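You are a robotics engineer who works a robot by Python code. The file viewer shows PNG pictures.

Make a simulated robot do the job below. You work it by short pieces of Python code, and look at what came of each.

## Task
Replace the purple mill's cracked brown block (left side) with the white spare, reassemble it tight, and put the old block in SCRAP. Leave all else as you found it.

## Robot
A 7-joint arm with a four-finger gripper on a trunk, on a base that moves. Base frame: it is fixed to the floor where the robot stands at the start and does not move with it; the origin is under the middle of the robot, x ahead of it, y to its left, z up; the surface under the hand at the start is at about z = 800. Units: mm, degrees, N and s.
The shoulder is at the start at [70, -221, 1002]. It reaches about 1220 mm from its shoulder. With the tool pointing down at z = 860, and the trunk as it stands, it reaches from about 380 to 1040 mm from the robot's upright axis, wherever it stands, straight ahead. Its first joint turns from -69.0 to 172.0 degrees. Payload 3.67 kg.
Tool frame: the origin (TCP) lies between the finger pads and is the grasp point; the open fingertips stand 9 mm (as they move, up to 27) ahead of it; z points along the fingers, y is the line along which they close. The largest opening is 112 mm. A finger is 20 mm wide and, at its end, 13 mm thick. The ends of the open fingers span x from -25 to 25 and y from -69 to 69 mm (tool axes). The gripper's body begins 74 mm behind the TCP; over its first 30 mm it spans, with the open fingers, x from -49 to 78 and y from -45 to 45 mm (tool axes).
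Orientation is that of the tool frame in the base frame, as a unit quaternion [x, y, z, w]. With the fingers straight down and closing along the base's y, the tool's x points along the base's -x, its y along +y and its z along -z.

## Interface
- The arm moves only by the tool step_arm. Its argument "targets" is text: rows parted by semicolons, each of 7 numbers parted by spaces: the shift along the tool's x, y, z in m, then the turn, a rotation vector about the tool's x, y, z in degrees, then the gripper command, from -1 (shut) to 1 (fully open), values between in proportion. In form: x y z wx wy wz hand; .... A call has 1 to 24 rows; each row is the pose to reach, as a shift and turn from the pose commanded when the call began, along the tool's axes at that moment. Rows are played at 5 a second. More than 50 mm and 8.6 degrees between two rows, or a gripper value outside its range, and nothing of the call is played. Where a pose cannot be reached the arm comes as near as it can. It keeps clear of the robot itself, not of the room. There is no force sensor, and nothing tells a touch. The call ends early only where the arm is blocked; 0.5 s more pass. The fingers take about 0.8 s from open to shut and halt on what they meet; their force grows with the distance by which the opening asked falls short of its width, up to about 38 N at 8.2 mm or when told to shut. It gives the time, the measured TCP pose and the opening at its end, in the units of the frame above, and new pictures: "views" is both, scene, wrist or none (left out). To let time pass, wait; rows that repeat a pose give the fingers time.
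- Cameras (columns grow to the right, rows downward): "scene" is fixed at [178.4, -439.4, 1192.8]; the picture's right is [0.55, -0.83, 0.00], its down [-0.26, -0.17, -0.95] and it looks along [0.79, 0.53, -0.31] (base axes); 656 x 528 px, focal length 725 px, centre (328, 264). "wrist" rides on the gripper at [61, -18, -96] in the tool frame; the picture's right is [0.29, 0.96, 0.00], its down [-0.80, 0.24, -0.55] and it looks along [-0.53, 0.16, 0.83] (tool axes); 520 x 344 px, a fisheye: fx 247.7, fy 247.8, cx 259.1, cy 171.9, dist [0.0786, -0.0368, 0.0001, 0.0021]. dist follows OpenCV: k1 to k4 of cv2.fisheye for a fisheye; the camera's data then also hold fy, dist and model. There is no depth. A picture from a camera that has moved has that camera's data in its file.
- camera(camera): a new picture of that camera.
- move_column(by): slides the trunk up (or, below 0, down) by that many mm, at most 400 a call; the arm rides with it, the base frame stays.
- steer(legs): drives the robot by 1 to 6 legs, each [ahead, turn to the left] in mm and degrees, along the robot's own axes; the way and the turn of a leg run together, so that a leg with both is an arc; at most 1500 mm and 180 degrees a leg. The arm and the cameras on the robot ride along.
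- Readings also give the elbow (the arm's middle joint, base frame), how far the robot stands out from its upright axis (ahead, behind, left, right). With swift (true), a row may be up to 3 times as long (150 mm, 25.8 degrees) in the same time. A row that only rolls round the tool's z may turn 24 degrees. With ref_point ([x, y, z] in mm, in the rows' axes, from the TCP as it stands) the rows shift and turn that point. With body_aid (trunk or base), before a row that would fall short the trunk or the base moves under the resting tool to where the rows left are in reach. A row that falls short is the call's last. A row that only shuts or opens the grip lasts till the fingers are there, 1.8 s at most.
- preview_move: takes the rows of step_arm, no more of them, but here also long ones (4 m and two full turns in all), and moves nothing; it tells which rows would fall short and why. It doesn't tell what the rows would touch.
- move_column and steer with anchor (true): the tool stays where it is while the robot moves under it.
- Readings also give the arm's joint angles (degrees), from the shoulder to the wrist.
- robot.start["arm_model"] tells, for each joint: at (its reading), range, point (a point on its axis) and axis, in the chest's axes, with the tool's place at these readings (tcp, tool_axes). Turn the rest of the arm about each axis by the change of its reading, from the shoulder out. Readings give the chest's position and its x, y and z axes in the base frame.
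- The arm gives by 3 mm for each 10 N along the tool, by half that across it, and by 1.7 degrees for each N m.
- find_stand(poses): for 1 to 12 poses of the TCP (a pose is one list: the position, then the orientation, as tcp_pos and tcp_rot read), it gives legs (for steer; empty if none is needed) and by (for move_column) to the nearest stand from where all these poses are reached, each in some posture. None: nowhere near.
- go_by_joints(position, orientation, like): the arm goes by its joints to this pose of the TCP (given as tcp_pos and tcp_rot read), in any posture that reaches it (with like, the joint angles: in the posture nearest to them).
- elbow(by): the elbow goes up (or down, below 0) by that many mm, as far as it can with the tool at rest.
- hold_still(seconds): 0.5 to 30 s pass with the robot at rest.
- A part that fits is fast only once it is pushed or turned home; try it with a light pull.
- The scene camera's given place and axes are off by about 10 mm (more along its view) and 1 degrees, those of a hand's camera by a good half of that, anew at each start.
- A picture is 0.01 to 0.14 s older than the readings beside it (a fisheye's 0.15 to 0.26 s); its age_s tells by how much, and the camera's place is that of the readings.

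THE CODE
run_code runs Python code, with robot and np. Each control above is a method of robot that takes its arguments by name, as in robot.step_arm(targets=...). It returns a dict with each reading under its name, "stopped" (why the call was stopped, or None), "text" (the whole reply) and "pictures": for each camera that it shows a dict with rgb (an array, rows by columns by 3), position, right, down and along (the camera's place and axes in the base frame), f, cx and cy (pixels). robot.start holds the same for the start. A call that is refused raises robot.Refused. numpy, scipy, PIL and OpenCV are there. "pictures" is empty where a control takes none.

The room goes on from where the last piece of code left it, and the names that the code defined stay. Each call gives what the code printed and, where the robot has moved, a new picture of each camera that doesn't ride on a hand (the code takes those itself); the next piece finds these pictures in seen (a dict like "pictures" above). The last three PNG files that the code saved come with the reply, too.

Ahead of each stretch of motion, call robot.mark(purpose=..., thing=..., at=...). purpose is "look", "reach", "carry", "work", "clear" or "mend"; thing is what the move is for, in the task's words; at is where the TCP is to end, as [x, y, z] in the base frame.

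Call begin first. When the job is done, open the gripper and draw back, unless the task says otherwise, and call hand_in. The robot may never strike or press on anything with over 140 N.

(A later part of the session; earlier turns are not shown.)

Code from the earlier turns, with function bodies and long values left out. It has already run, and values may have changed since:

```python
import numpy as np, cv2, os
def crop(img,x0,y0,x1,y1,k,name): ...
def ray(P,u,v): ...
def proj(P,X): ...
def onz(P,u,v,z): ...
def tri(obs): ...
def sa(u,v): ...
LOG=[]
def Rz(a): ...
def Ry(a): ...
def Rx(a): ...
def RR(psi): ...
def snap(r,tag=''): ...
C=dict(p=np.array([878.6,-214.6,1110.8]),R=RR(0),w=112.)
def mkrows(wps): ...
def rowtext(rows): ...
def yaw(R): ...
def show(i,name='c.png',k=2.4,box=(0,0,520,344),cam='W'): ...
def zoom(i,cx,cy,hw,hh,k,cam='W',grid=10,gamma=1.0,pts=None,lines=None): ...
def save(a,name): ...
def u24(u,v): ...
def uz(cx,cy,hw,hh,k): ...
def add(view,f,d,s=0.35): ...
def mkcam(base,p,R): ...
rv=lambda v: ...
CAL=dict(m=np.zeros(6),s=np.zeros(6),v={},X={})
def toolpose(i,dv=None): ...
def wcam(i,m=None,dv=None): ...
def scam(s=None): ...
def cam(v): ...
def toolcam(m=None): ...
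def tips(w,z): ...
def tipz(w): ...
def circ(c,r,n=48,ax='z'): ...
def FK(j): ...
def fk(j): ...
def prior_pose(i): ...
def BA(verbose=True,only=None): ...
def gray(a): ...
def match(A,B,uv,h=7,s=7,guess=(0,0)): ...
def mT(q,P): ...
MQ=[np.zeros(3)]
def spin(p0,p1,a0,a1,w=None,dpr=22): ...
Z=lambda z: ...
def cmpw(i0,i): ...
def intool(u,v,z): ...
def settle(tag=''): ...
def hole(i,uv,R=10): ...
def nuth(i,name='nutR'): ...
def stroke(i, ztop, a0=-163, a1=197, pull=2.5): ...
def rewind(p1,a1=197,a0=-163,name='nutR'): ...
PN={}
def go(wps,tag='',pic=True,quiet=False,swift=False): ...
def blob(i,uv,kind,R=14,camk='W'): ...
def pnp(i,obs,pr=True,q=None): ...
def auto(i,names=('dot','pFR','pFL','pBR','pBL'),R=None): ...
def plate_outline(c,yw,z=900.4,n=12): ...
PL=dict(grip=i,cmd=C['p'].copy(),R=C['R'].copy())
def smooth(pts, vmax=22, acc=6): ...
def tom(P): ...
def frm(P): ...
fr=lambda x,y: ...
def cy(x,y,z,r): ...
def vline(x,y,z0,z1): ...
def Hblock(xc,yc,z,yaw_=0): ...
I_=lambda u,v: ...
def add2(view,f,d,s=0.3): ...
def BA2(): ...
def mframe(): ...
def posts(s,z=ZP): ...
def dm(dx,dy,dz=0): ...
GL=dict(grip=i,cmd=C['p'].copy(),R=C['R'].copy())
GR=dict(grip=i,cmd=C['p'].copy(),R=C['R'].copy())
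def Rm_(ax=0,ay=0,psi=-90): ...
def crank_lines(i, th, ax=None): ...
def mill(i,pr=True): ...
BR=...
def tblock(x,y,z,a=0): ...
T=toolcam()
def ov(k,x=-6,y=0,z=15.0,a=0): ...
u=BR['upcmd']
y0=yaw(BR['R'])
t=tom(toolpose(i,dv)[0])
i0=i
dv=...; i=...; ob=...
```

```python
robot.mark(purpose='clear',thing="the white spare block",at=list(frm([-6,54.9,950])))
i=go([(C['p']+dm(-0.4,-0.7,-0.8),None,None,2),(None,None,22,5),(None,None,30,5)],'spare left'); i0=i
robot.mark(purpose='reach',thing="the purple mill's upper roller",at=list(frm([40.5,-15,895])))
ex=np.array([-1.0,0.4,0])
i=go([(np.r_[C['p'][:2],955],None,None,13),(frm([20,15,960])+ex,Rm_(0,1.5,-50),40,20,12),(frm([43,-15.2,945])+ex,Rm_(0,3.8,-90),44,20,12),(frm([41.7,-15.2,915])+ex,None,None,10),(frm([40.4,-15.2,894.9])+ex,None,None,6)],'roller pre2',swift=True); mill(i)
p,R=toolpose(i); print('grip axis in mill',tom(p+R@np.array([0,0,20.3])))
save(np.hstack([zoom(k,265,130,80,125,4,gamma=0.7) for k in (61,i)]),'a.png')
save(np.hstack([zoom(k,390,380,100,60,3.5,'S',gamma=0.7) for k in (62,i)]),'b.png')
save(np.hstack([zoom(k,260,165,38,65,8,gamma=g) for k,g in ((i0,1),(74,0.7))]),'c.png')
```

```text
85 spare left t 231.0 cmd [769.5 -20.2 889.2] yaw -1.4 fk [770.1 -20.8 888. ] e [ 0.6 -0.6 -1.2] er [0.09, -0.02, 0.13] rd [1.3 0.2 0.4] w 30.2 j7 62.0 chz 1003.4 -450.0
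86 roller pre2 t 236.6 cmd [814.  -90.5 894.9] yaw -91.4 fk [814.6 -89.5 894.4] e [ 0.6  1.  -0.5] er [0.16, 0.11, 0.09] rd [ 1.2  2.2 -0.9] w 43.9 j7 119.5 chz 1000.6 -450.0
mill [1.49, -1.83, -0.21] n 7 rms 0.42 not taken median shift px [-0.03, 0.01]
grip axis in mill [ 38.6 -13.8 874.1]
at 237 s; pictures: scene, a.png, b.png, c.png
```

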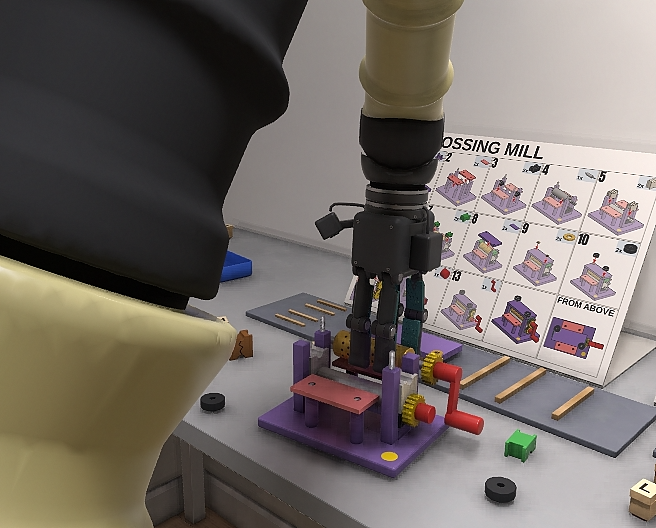

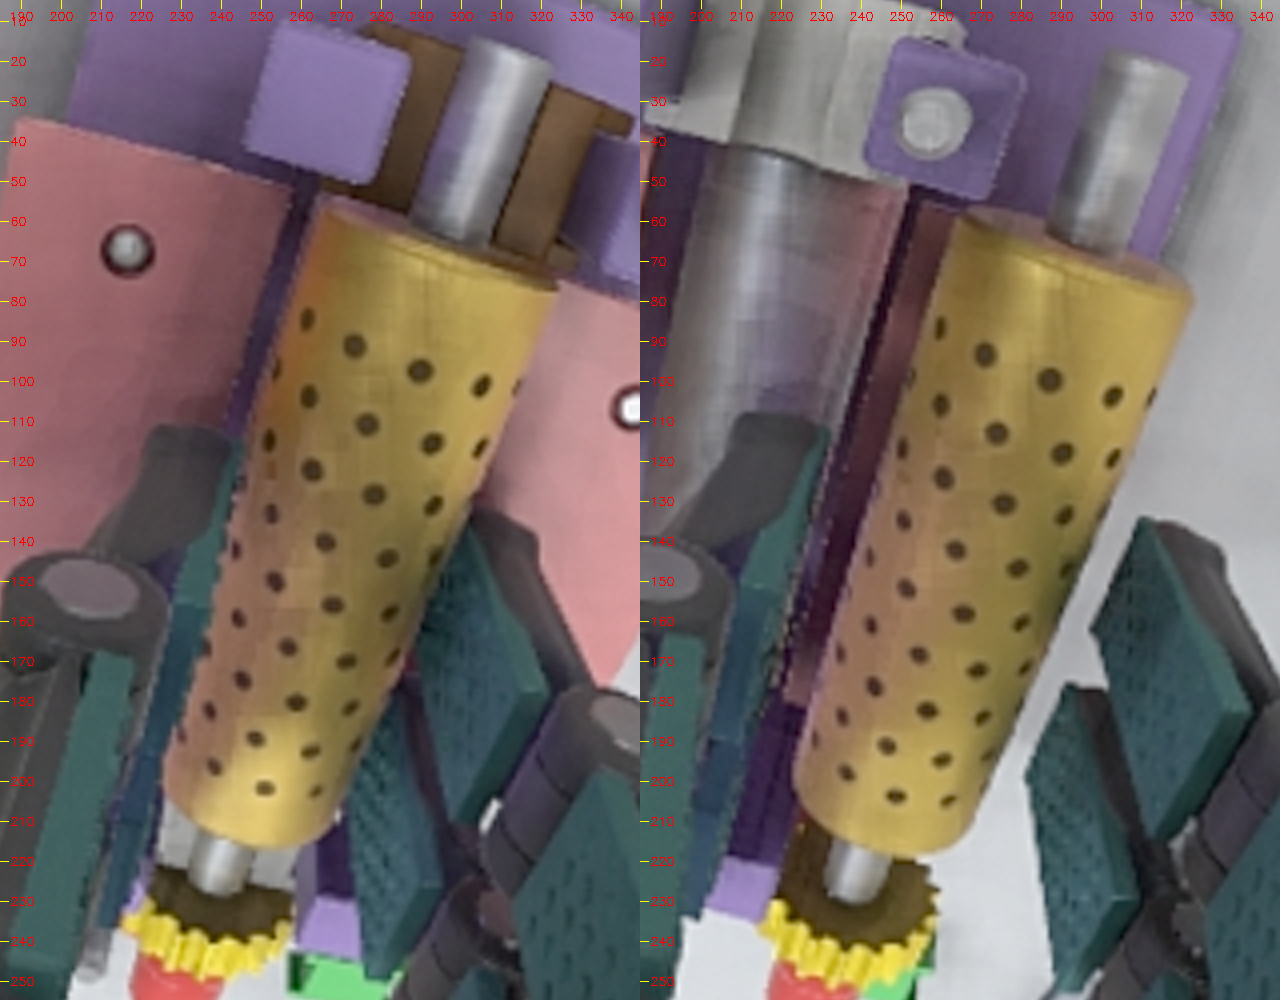

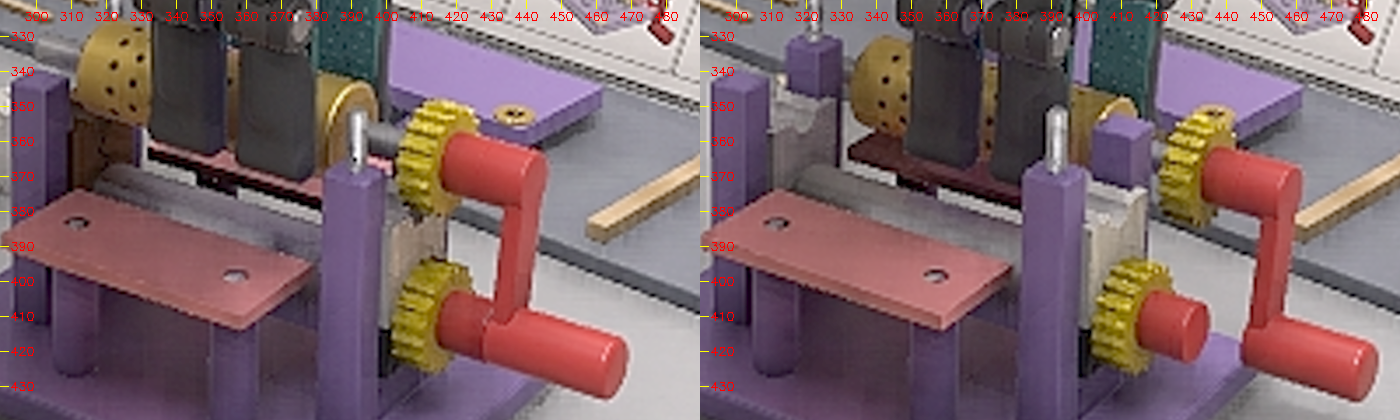

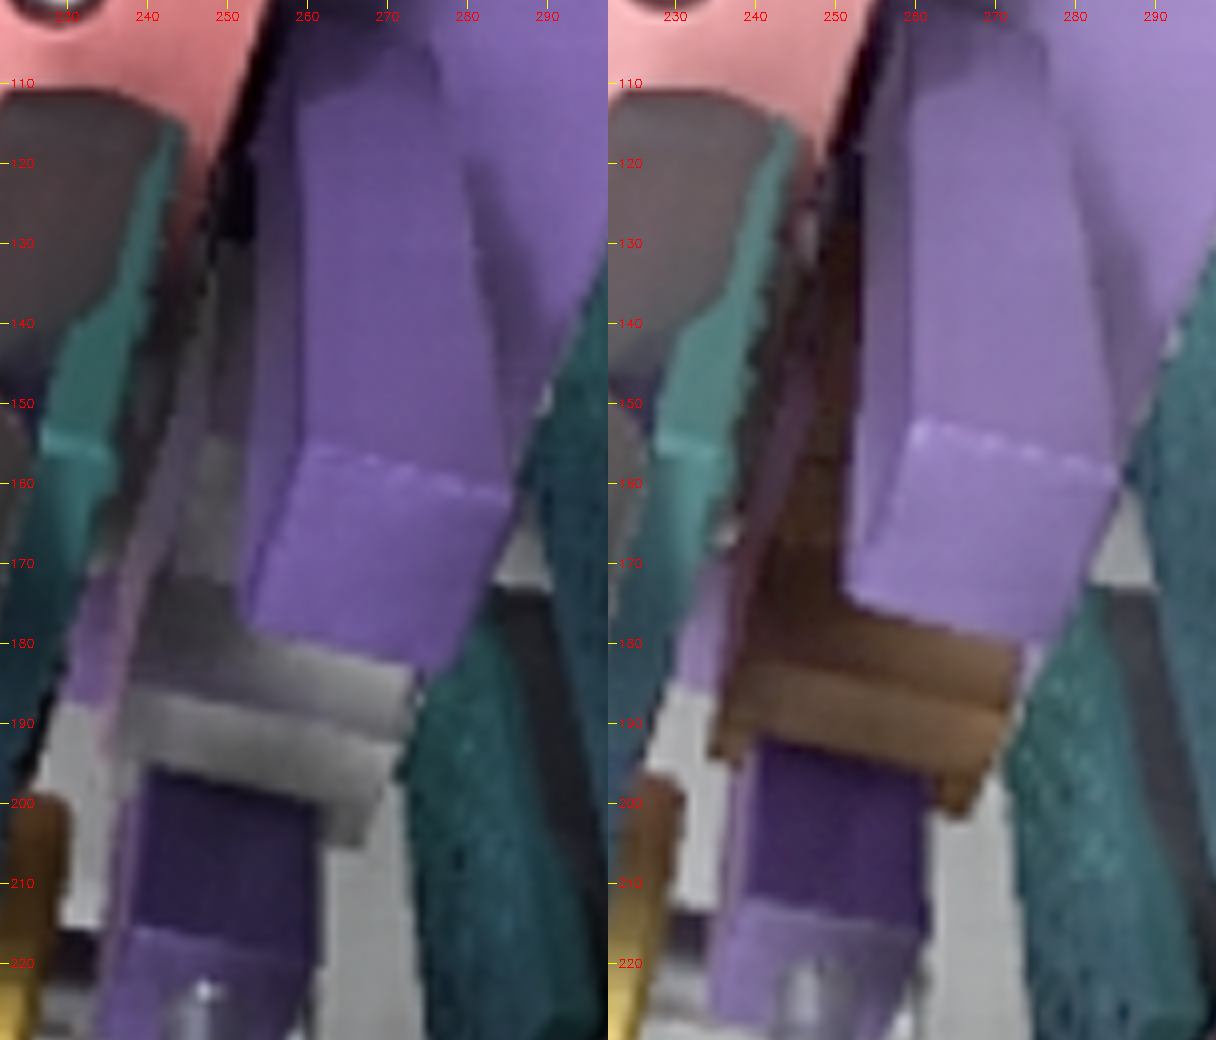

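```python
i=go([(C['p']+dm(-0.9,-1.6,0.2),Rm_(0,2.0,-90),36,5),(None,None,31,5),(None,None,25,5),(None,None,18,5)],'roller grip2',pic=False)
robot.mark(purpose='carry',thing="the purple mill's upper roller",at=list(frm([0,-16.7,896])))
ex=np.array([-0.8,0.3,0])
i=go([(C['p']+Z(6),None,None,3),(frm([39.5,-17.5,938])+ex,Rm_(0,0,-90),None,8),(frm([30,-17.5,947])+ex,None,None,8),(frm([8,-17.5,947])+ex,None,None,11),(frm([0,-17.3,938])+ex,None,None,7),(frm([0,-17.0,914])+ex,None,None,5)],'roller over')
ob=auto(i,('pFL','pBL')); dv=pnp(i,ob); print('tool in mill',tom(toolpose(i,dv)[0]),'yaw',yaw(toolpose(i)[1])-mframe()[1])
for k in (61,62):
    ob=auto(k,('pFL','pBL')); dv=pnp(k,ob); print(k,'tool in mill',tom(toolpose(k,dv)[0]))
a=gray(LOG[62]['W']['rgb']);b=gray(LOG[i]['W']['rgb'])
print([(uv,match(a,b,uv,h=6,s=5)[0]) for uv in [(290,97),(278,128),(259,181),(251,202),(322,77),(266,56),(310,17),(238,228)]])
save(np.hstack([zoom(k,280,130,85,125,4,gamma=0.7) for k in (62,i)]),'a.png')
save(np.hstack([zoom(k,420,390,50,55,7,'S',gamma=0.8) for k in (62,i)]),'b.png')
```

```text
None roller grip2 t 238.0 cmd [813.1 -92.1 895.1] yaw -91.4 fk [814.4 -91.6 895.1] e [ 1.3  0.5 -0. ] er [0.23, 0.15, 0.18] rd [ 0.3  1.5 -0.1] w 29.6 j7 119.7 chz 1000.7 -450.0
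87 roller over t 242.6 cmd [773.8 -91.4 914. ] yaw -91.4 fk [775.1 -91.4 913.8] e [ 1.3  0.  -0.2] er [0.16, 0.15, 0.28] rd [ 1.5  1.6 -0.6] w 29.6 j7 121.0 chz 1000.9 -450.0
87 dv [0.18, 0.04, 0.21, 0.0, -0.0, 0.0] tool [775.3 -91.3 914. ] res [-0.0, 0.0, 0.0, -0.0]
tool in mill [  0.7 -16.6 914. ] yaw -89.71859454786613
61 dv [-0.38, 0.7, -0.37, 0.0, 0.0, 0.02] tool [774.  -90.7 895.5] res [-0.0, 0.0, 0.0, -0.0]
61 tool in mill [ -0.6 -16.  895.5]
62 dv [0.53, 0.01, -0.27, -0.0, -0.0, -0.0] tool [773.8 -90.  913.6] res [0.0, 0.0, -0.0, -0.0]
62 tool in mill [ -0.8 -15.3 913.6]
[((290, 97), array([-0.1, -1.7])), ((278, 128), array([-0. , -1.5])), ((259, 181), array([ 0.1, -0.9])), ((251, 202), array([ 0. , -0.8])), ((322, 77), array([-0.5, -2. ])), ((266, 56), array([-0.2, -1. ])), ((310, 17), array([ 0.1, -1.4])), ((238, 228), array([ 0.2, -0.4]))]
at 243 s; pictures: scene, a.png, b.png
```

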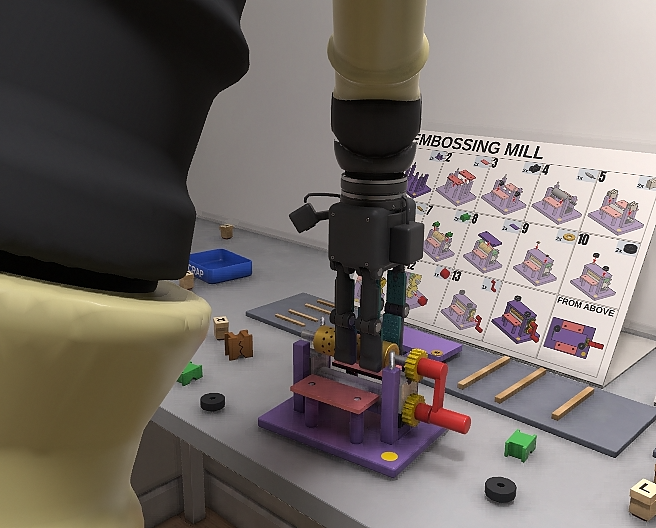

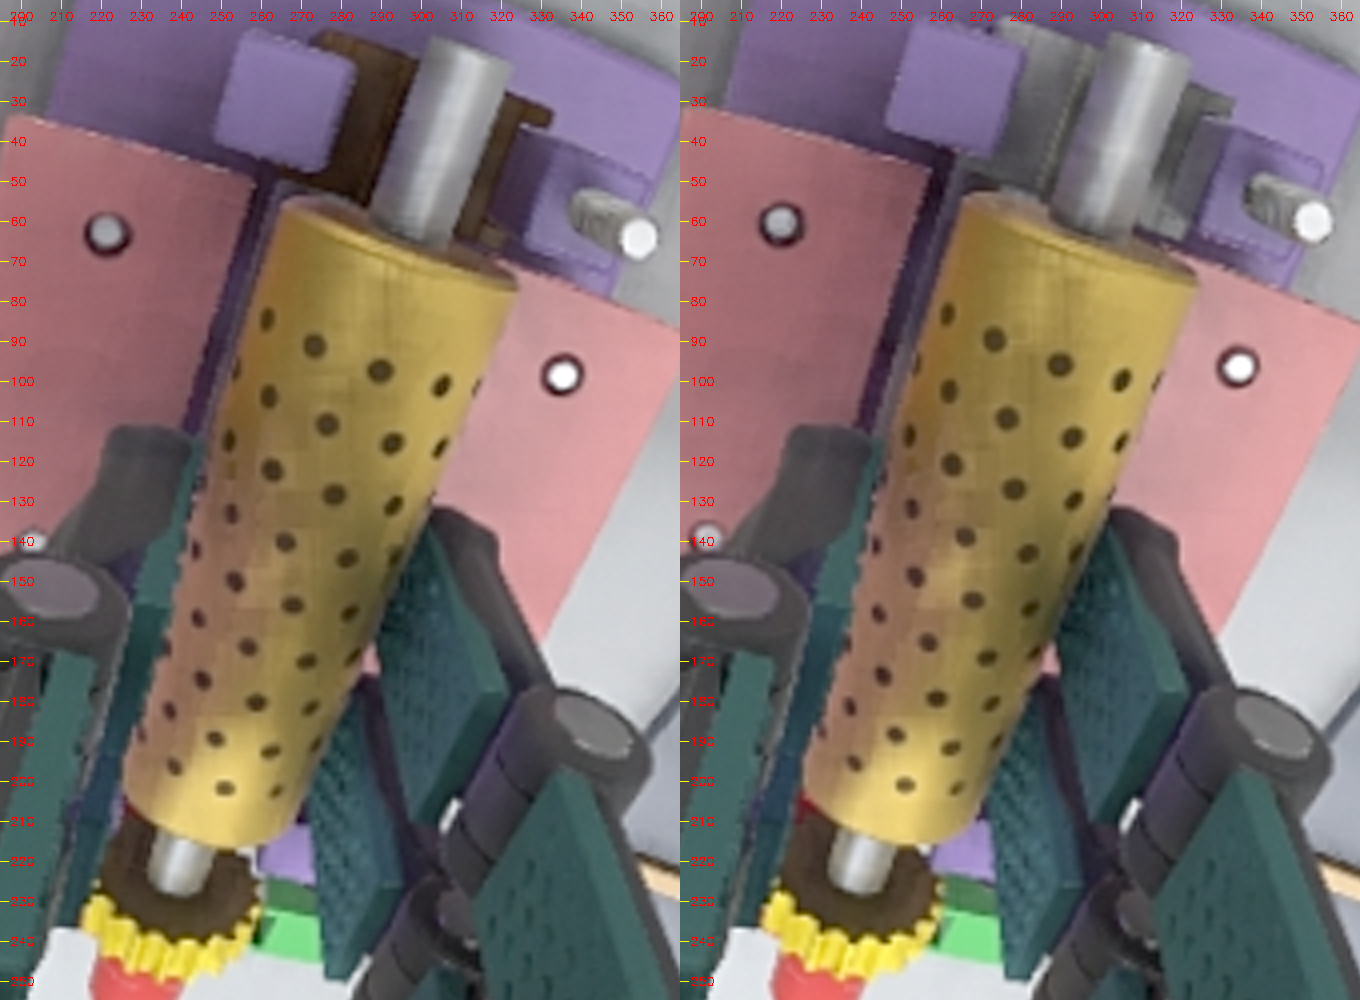

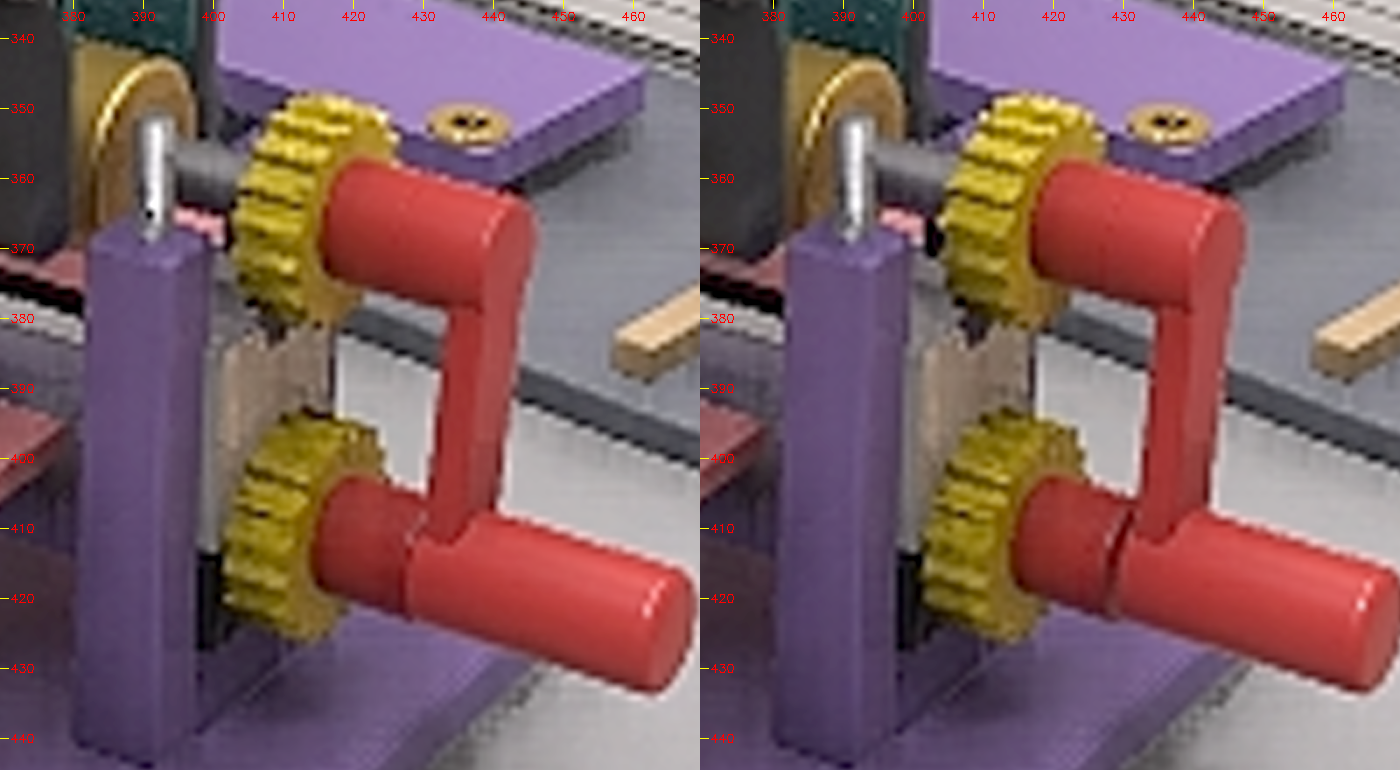

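```python
i=go([(C['p']+dm(-1.1,0,-1.5),None,None,1.2),(C['p']+dm(-1.1,0,-13),None,None,2.3)],'roller low')
ob=auto(i,('pFL','pBL')); dv=pnp(i,ob); t=tom(toolpose(i,dv)[0]); print('tool in mill',t)
if abs(t[2]-C['p'][2])<1.3:
    i=go([(np.r_[C['p'][:2],895.2],None,None,1.2)],'roller home')
    ob=auto(i,('pFL','pBL')); dv=pnp(i,ob); print('tool in mill',tom(toolpose(i,dv)[0]))
mill(i)
save(np.hstack([zoom(k,280,130,85,125,4,gamma=0.7) for k in (61,i)]),'a.png')
save(np.hstack([zoom(k,420,400,50,55,7,'S',gamma=0.8) for k in (61,i)]),'b.png')
```

```text
88 roller low t 244.8 cmd [772.7 -91.4 901. ] yaw -91.4 fk [773.2 -91.2 900.9] e [ 0.5  0.2 -0.1] er [0.12, 0.23, 0.19] rd [ 1.9  1.  -0.6] w 29.6 j7 121.4 chz 1000.8 -450.0
88 dv [0.69, 0.18, 0.37, 0.0, 0.0, 0.03] tool [773.9 -91.  901.2] res [-0.0, 0.1, 0.0, -0.1]
tool in mill [ -0.7 -16.3 901.2]
89 roller home t 246.7 cmd [772.7 -91.4 895.2] yaw -91.4 fk [774.  -91.5 895.9] e [ 1.3 -0.1  0.7] er [0.19, 0.14, 0.1] rd [0.8 1.2 1.5] w 29.6 j7 121.4 chz 1000.8 -450.0
89 dv [-0.18, 0.07, 0.72, 0.0, -0.0, -0.01] tool [773.8 -91.4 896.6] res [-0.0, -0.0, -0.0, 0.0]
tool in mill [ -0.8 -16.7 896.6]
mill [1.34, -1.82, -0.18] n 7 rms 0.34 not taken median shift px [-0.02, 0.08]
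at 247 s; pictures: scene, a.png, b.png
```

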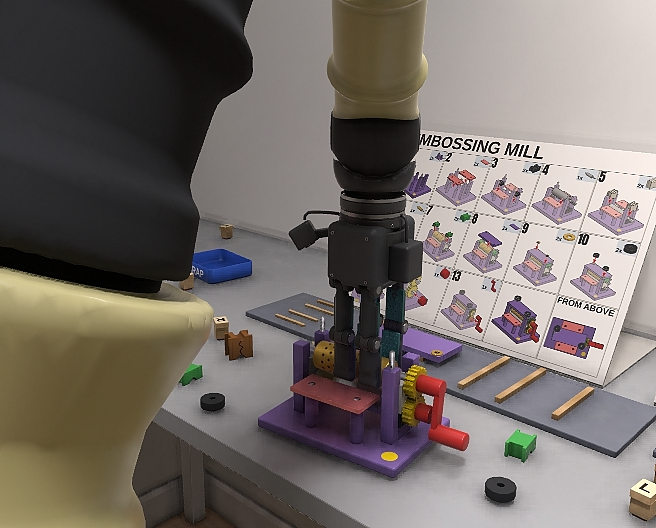

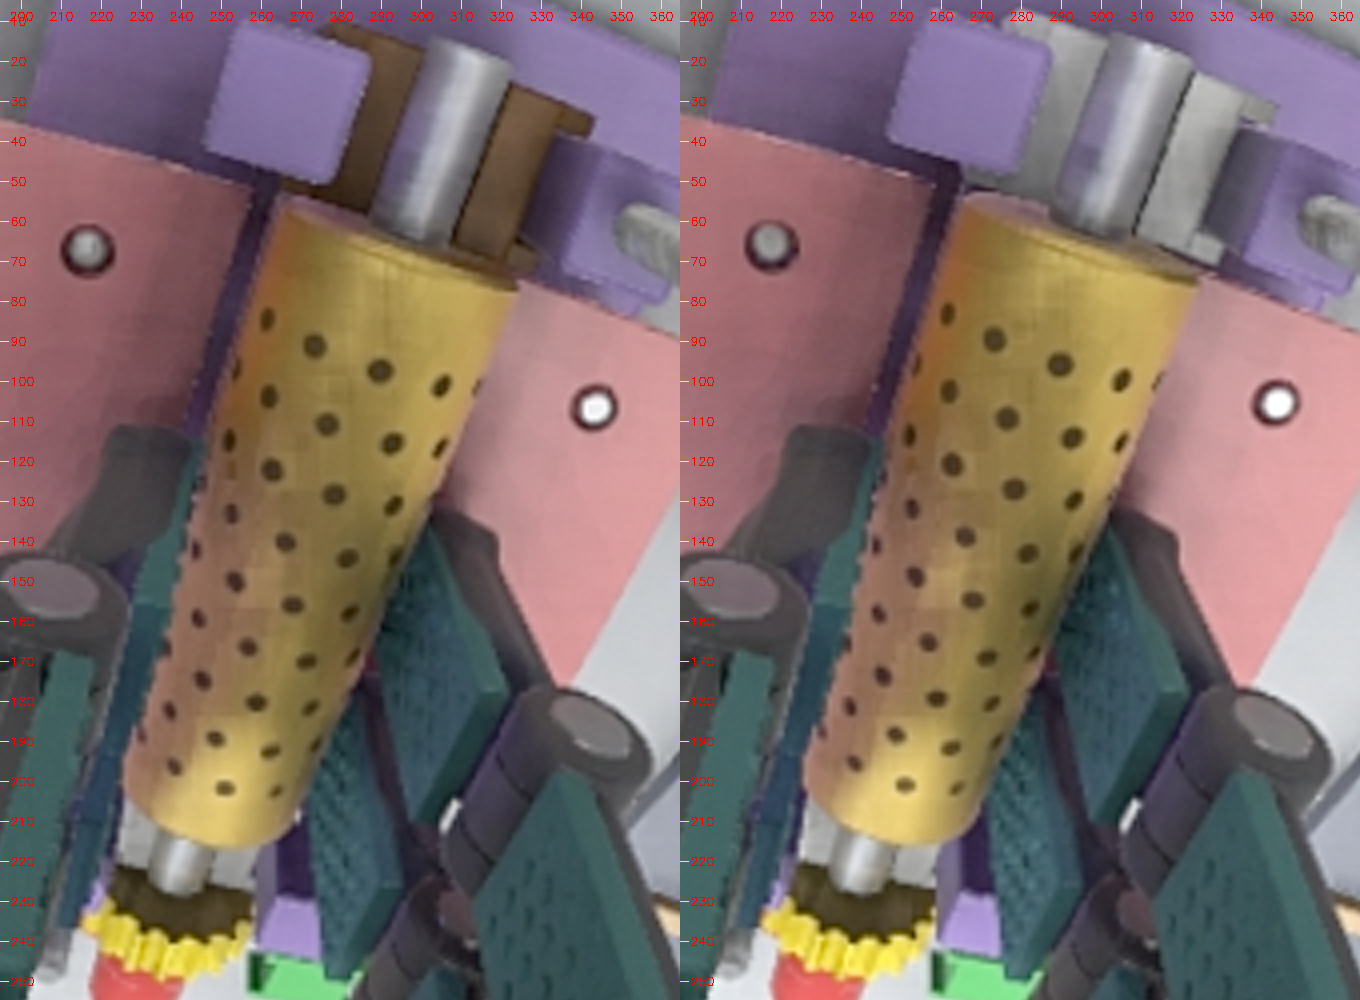

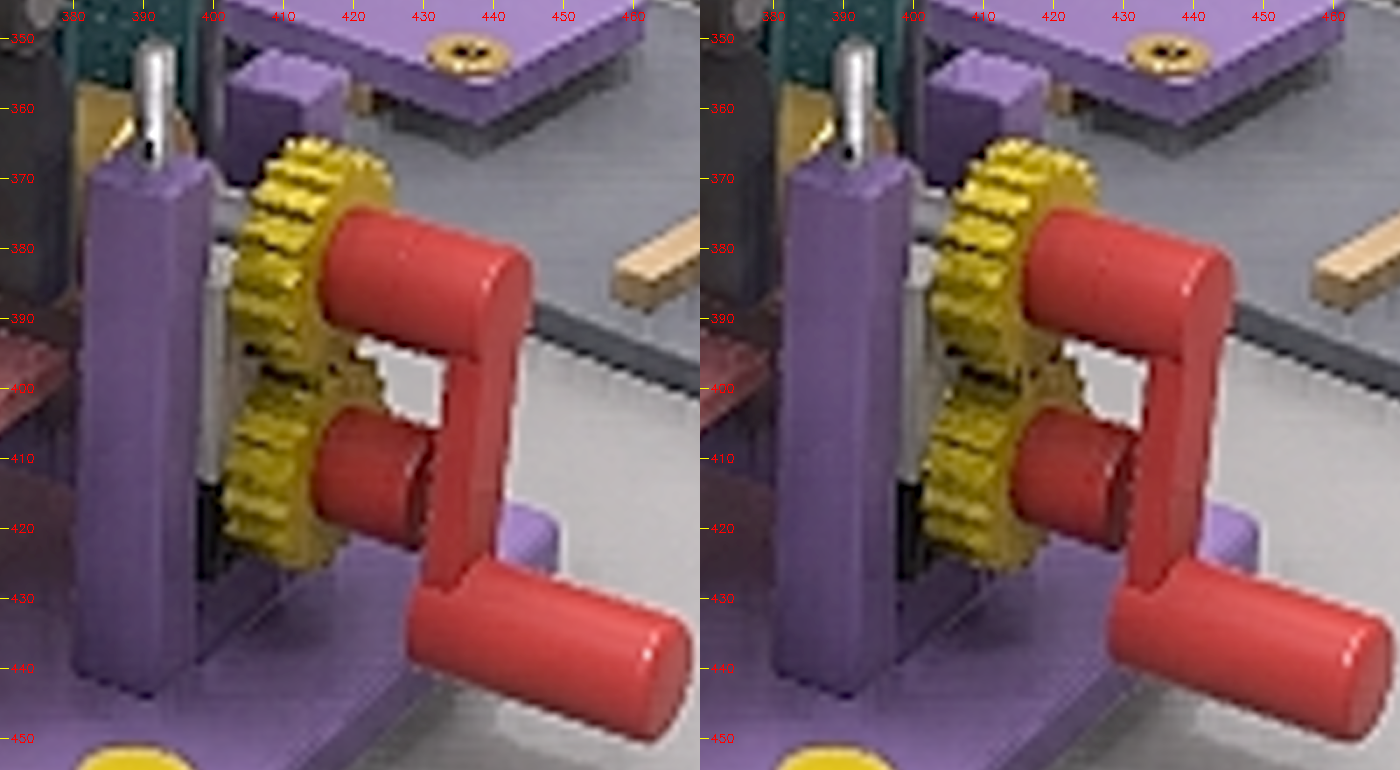

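```python
robot.mark(purpose='clear',thing="the purple mill's upper roller",at=list(C['p']+Z(60)))
i=go([(None,None,29,5),(None,None,42,5)],'roller left2',pic=False)
robot.mark(purpose='reach',thing="the purple mill's right green block",at=list(GR['rest_cmd']))
g=GR['rest_cmd']; y_=yaw(GR['R'])
i=go(smooth([([C['p'][0],C['p'][1],962],y_),([810,-215,960],y_),([g[0],g[1],900],y_),([g[0],g[1],848],y_)],vmax=35,acc=10)+[(g+Z(-0.8),None,None,6.5)],'gR pre2'); mill(i)
def gshift(i0,i,pts=((256,89),(311,105),(246,121),(298,137)),ztop=21):
    a=gray(LOG[i0]['W']['rgb']);b=gray(LOG[i]['W']['rgb']); out=[]
    for uv in pts:
        d,c=match(a,b,uv,h=6,s=8)
        if d is not None and c>0.8: out.append(intool(*(np.array(uv)+d),ztop)-intool(*uv,ztop))
    out=np.array(out); print('shift in tool',out[:,:2].round(2).tolist()); return np.median(out,0)
d=gshift(GR['rest'],i)
save(np.hstack([zoom(k,275,110,55,45,6,gamma=0.7) for k in (GR['rest'],i)]),'a.png')
save(zoom(i,385,385,115,75,6,'S',gamma=0.8),'b.png')
```

```text
None roller left2 t 247.6 cmd [772.7 -91.4 895.2] yaw -91.4 fk [774.  -91.6 895. ] e [ 1.3 -0.2 -0.2] er [0.23, 0.01, -0.01] rd [ 1.7  0.5 -0.1] w 42.3 j7 121.4 chz 1000.8 -450.0
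90 gR pre2 t 251.4 cmd [ 828.  -272.   835.2] yaw -91.6 fk [ 828.2 -272.3  835.5] e [ 0.2 -0.3  0.3] er [0.26, 0.11, 0.2] rd [ 1.1 -1.1  0.8] w 42.3 j7 111.0 chz 1000.5 -450.0
mill [1.68, -1.86, -0.39] n 6 rms 0.09 not taken median shift px [-0.01, -0.03]
shift in tool [[0.52, 0.79], [0.46, 1.09], [0.33, 0.9], [0.23, 0.9]]
at 251 s; pictures: scene, a.png, b.png
```

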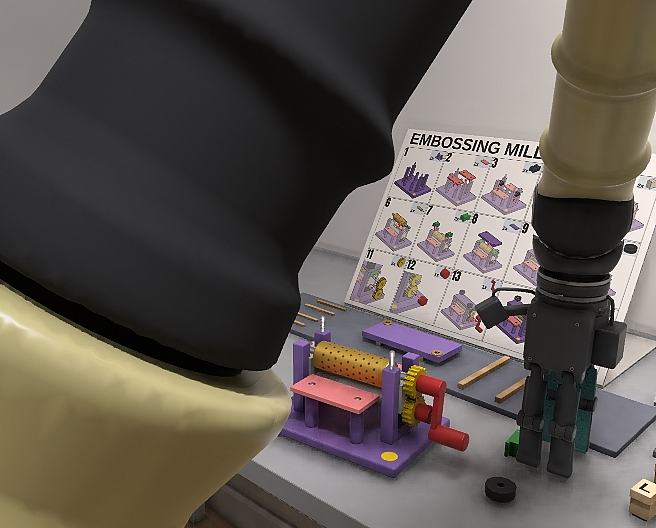

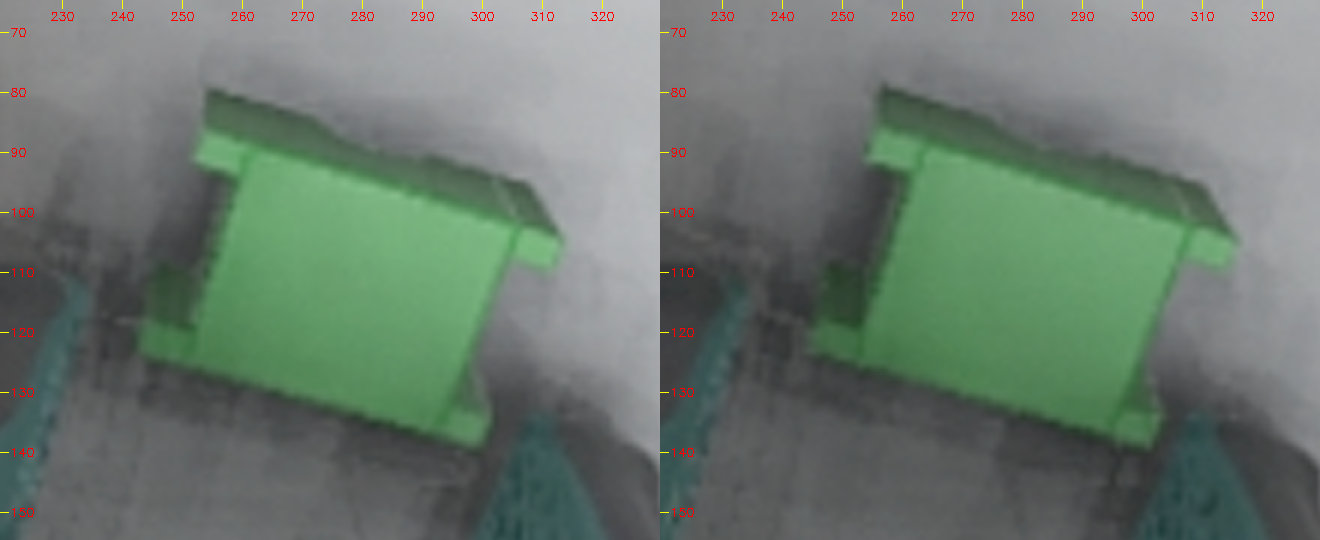

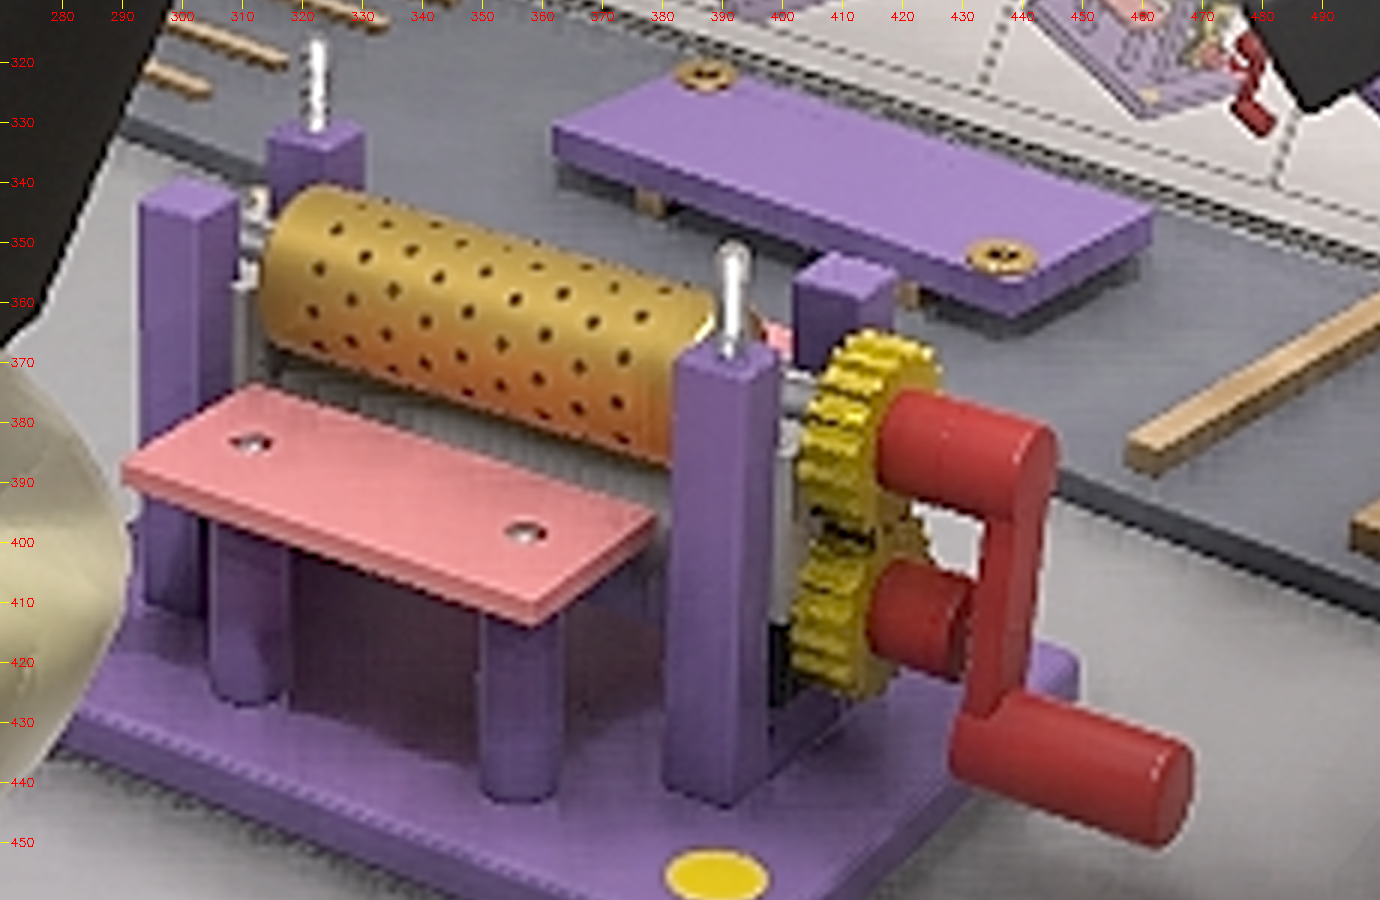

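```python
print(C['p'],yaw(C['R']) if callable(yaw) else None,C['w'])
print(GR,GL,PL,PN,BR)
print(len(LOG))
```

```text
[ 828.  -272.   835.2] -91.59832477749808 42.0
{'grip': 56, 'cmd': array([ 771.7, -161.1,  911.7]), 'R': array([[ 0.,  1.,  0.],
       [ 1., -0.,  0.],
       [ 0.,  0., -1.]]), 'up': 57, 'rest': 59, 'rest_cmd': array([ 828., -272.,  836.])} {'grip': 51, 'cmd': array([775.2, -52.2, 908. ]), 'R': array([[ 0.,  1.,  0.],
       [ 1., -0.,  0.],
       [ 0.,  0., -1.]]), 'up': 52, 'rest': 54, 'rest_cmd': array([762. , 125. , 830.8])} {'grip': 44, 'cmd': array([774.5, -75. , 917.5]), 'R': array([[ 0.,  1.,  0.],
       [ 1., -0.,  0.],
       [ 0.,  0., -1.]]), 'up': 45, 'rest': 48, 'rest_cmd': array([987.3, -33.1, 837.5])} {'R': {'cmd': array([ 745., -250.,  830.]), 'view': 26}, 'L': {'cmd': array([725. ,  80. , 827.5]), 'view': 41}} {'grip': 75, 'cmd': array([769.4, -19.9, 891. ]), 'R': array([[-1.,  0.,  0.],
       [ 0.,  1.,  0.],
       [ 0.,  0., -1.]]), 'up': 76, 'upcmd': array([769.4, -19.9, 941. ]), 'updv': array([ 0.3,  0.6,  0.6, -0. , -0. ,  0. ]), 'rest': 78, 'rest_cmd': array([848. , 155. , 844.5]), 'rest_R': array([[-0.9,  0.5,  0. ],
       [ 0.5,  0.9,  0. ],
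       [ 0. ,  0. , -1. ]])}
91
at 251 s; pictures: none, as the robot has not moved
```

```python
a=np.vstack([np.hstack([LOG[56]['W']['rgb'],LOG[57]['W']['rgb']]),np.hstack([LOG[59]['W']['rgb'],LOG[90]['W']['rgb']])])
save(cv2.resize(a,None,fx=1.6,fy=1.6,interpolation=cv2.INTER_CUBIC),'a.png')
save(cv2.resize(LOG[90]['S']['rgb'],None,fx=2,fy=2,interpolation=cv2.INTER_CUBIC),'b.png')
for i in range(54,62): print(i,LOG[i]['tag'],LOG[i].get('cp'),fk(LOG[i]['j'])[0],LOG[i]['g'])
print(90,fk(LOG[90]['j'])[0]); print(MQ)
```

```text
54 gL left [762.  125.  830.8] [762.6 125.5 830.9] 42.2
55 gR pre [ 772.4 -163.7  911.7] [ 773.7 -164.6  911.6] 42.2
56 gR grip [ 771.7 -161.1  911.7] [ 772.6 -161.8  913. ] 32.3
57 gR up [ 771.7 -161.1  935.7] [ 773.1 -162.3  936.4] 32.3
58 gR down [ 828. -272.  836.] [ 829.2 -272.   836.6] 32.3
59 gR left [ 828. -272.  836.] [ 829.1 -271.7  836.6] 42.0
60 roller pre [773.6 -90.4 896. ] [775.8 -90.9 897. ] 42.0
61 roller grip [772.6 -90.2 896. ] [774.4 -91.4 895.9] 29.5
90 [ 828.2 -272.3  835.5]
[array([ 1.5, -1.8, -0.1])]
at 251 s; pictures: a.png, b.png
```

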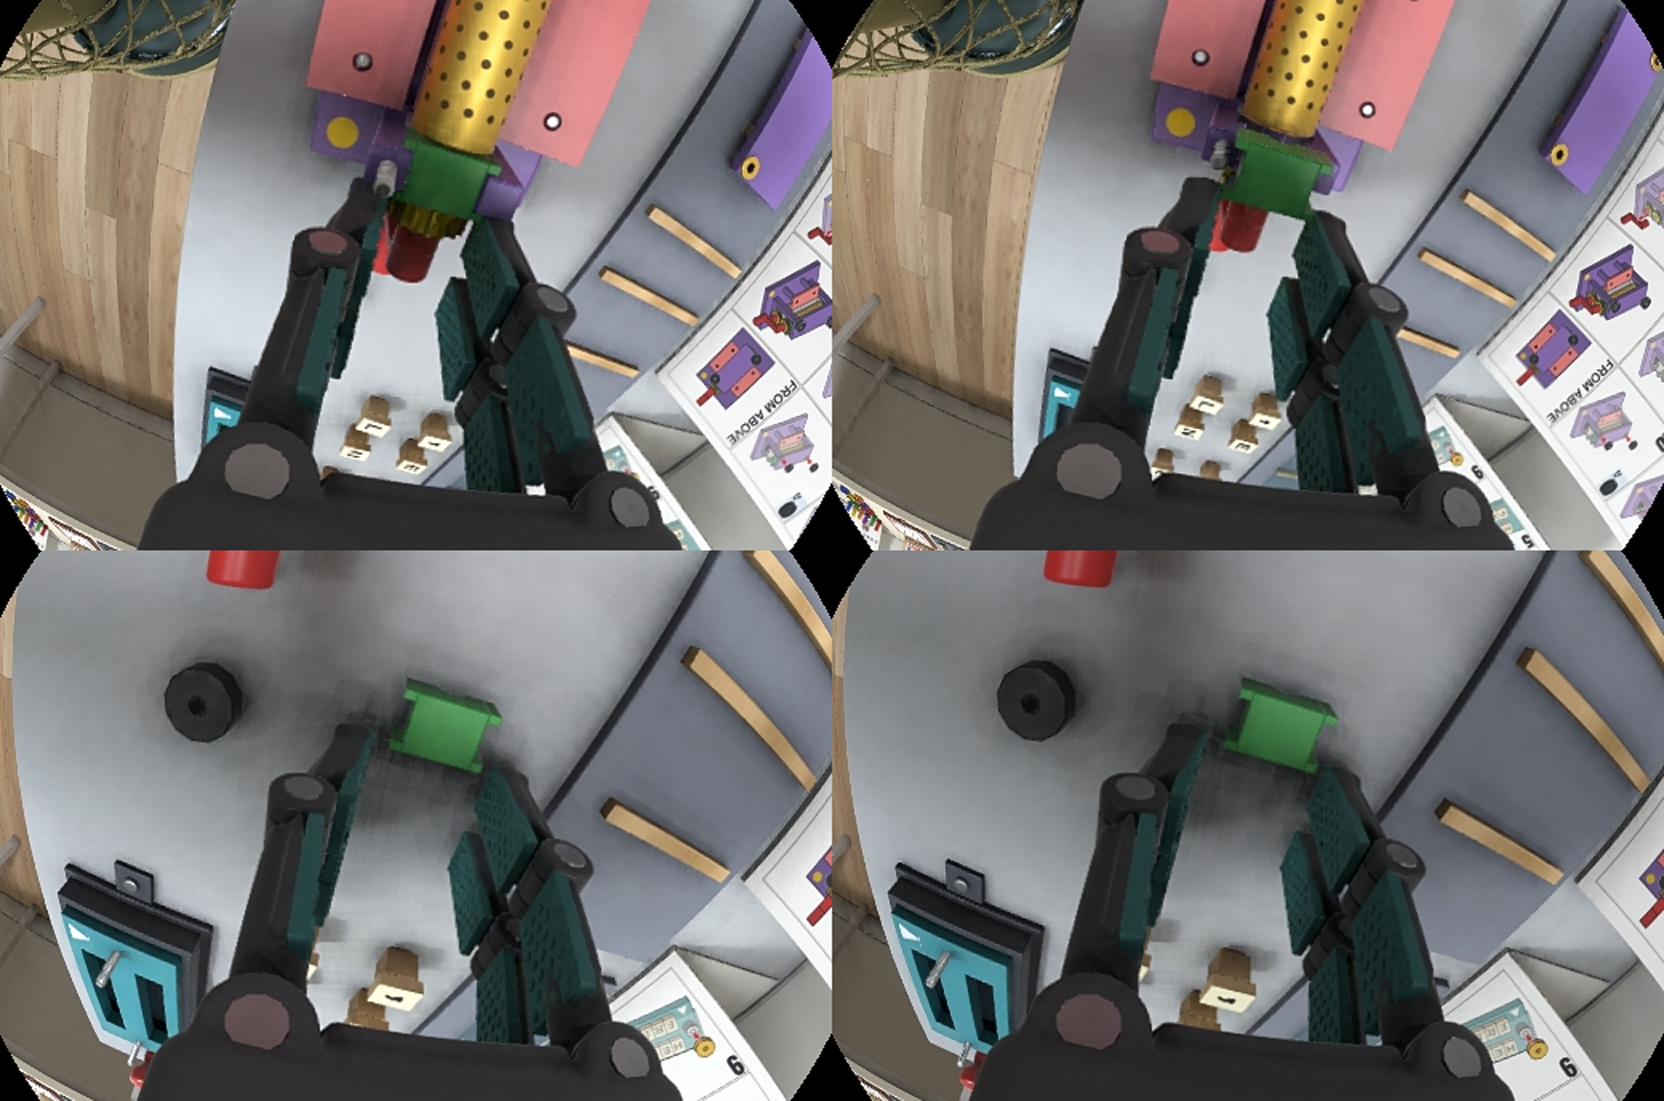

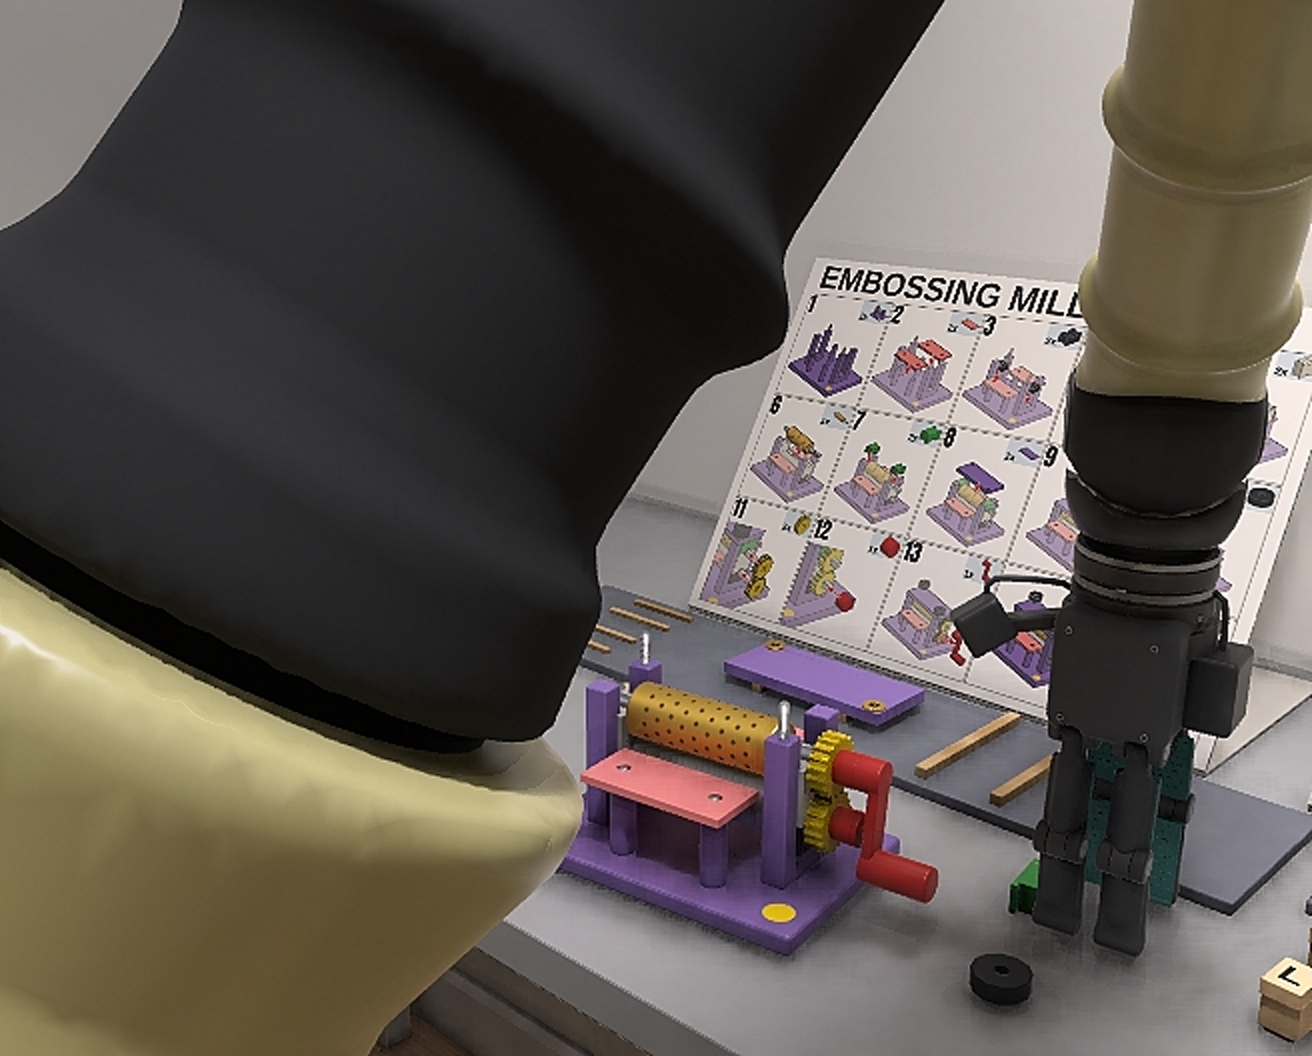

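```python
p=C['p']+C['R']@np.array([0.4,0.9,0])+Z(0.6)
robot.mark(purpose='reach',thing='right green block',at=p.tolist())
i=go([(p,None,36,5),(None,None,31,5),(None,None,26.5,5),(None,None,26.5,5)],'gR regrip')
print(gshift(57,i)); print(gshift(58,i))
save(np.hstack([zoom(57,275,110,70,60,6),zoom(i,275,110,70,60,6)]),'a.png')
```

```text
91 gR regrip t 252.8 cmd [ 828.9 -271.6  835.8] yaw -91.6 fk [ 829.3 -272.5  836.5] e [ 0.4 -0.9  0.7] er [-0.04, -0.17, 0.24] rd [ 1.4  0.7 -0.1] w 32.1 j7 111.1 chz 1000.5 -450.0
Traceback (most recent call last):
  File "code87", line 4, in <module>
    print(gshift(57,i)); print(gshift(58,i))
          ~~~~~~^^^^^^
  File "code83", line 12, in gshift
    out=np.array(out); print('shift in tool',out[:,:2].round(2).tolist()); return np.median(out,0)
                                             ~~~^^^^^^
IndexError: too many indices for array: array is 1-dimensional, but 2 were indexed
at 253 s; pictures: scene
```

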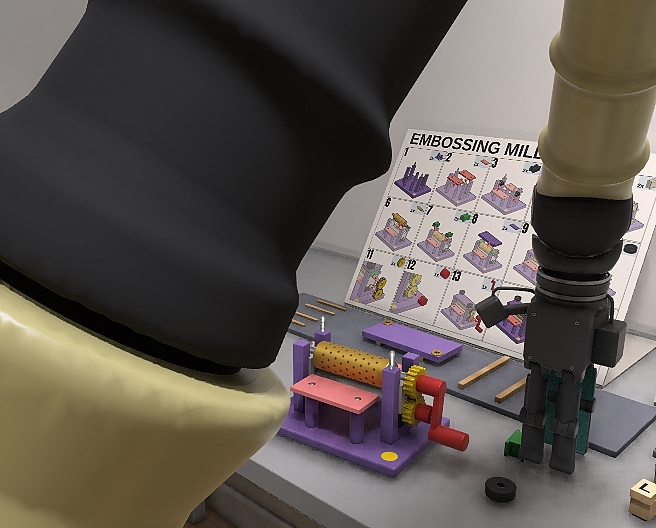

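```python
print(gshift(58,91))
save(np.hstack([zoom(57,275,110,60,50,5),zoom(58,275,110,60,50,5),zoom(91,275,110,60,50,5)]),'a.png')
for i in (56,57):
    ob=auto(i); print(ob)
    print(CAL['v'].get(i), tom(toolpose(i)[0]))
print(MQ[0], mframe())
```

```text
shift in tool [[1.22, 0.42], [0.7, 0.32], [1.26, -0.12], [0.6, -0.22]]
[1.  0.1 0. ]
{'dot': array([213.6,  82.3]), 'pFR': array([226.3,  38.5]), 'pBR': array([345.1,  75.7])}
None [ -0.3 -87.1 913. ]
{'dot': array([217.3,  76. ]), 'pFR': array([229.8,  36. ]), 'pBR': array([334.3,  68.3])}
None [  0.2 -87.6 936.4]
[ 1.5 -1.8 -0.1] (array([775. , -74.7,   0. ]), np.float64(-1.4100000000000001))
at 253 s; pictures: a.png
```

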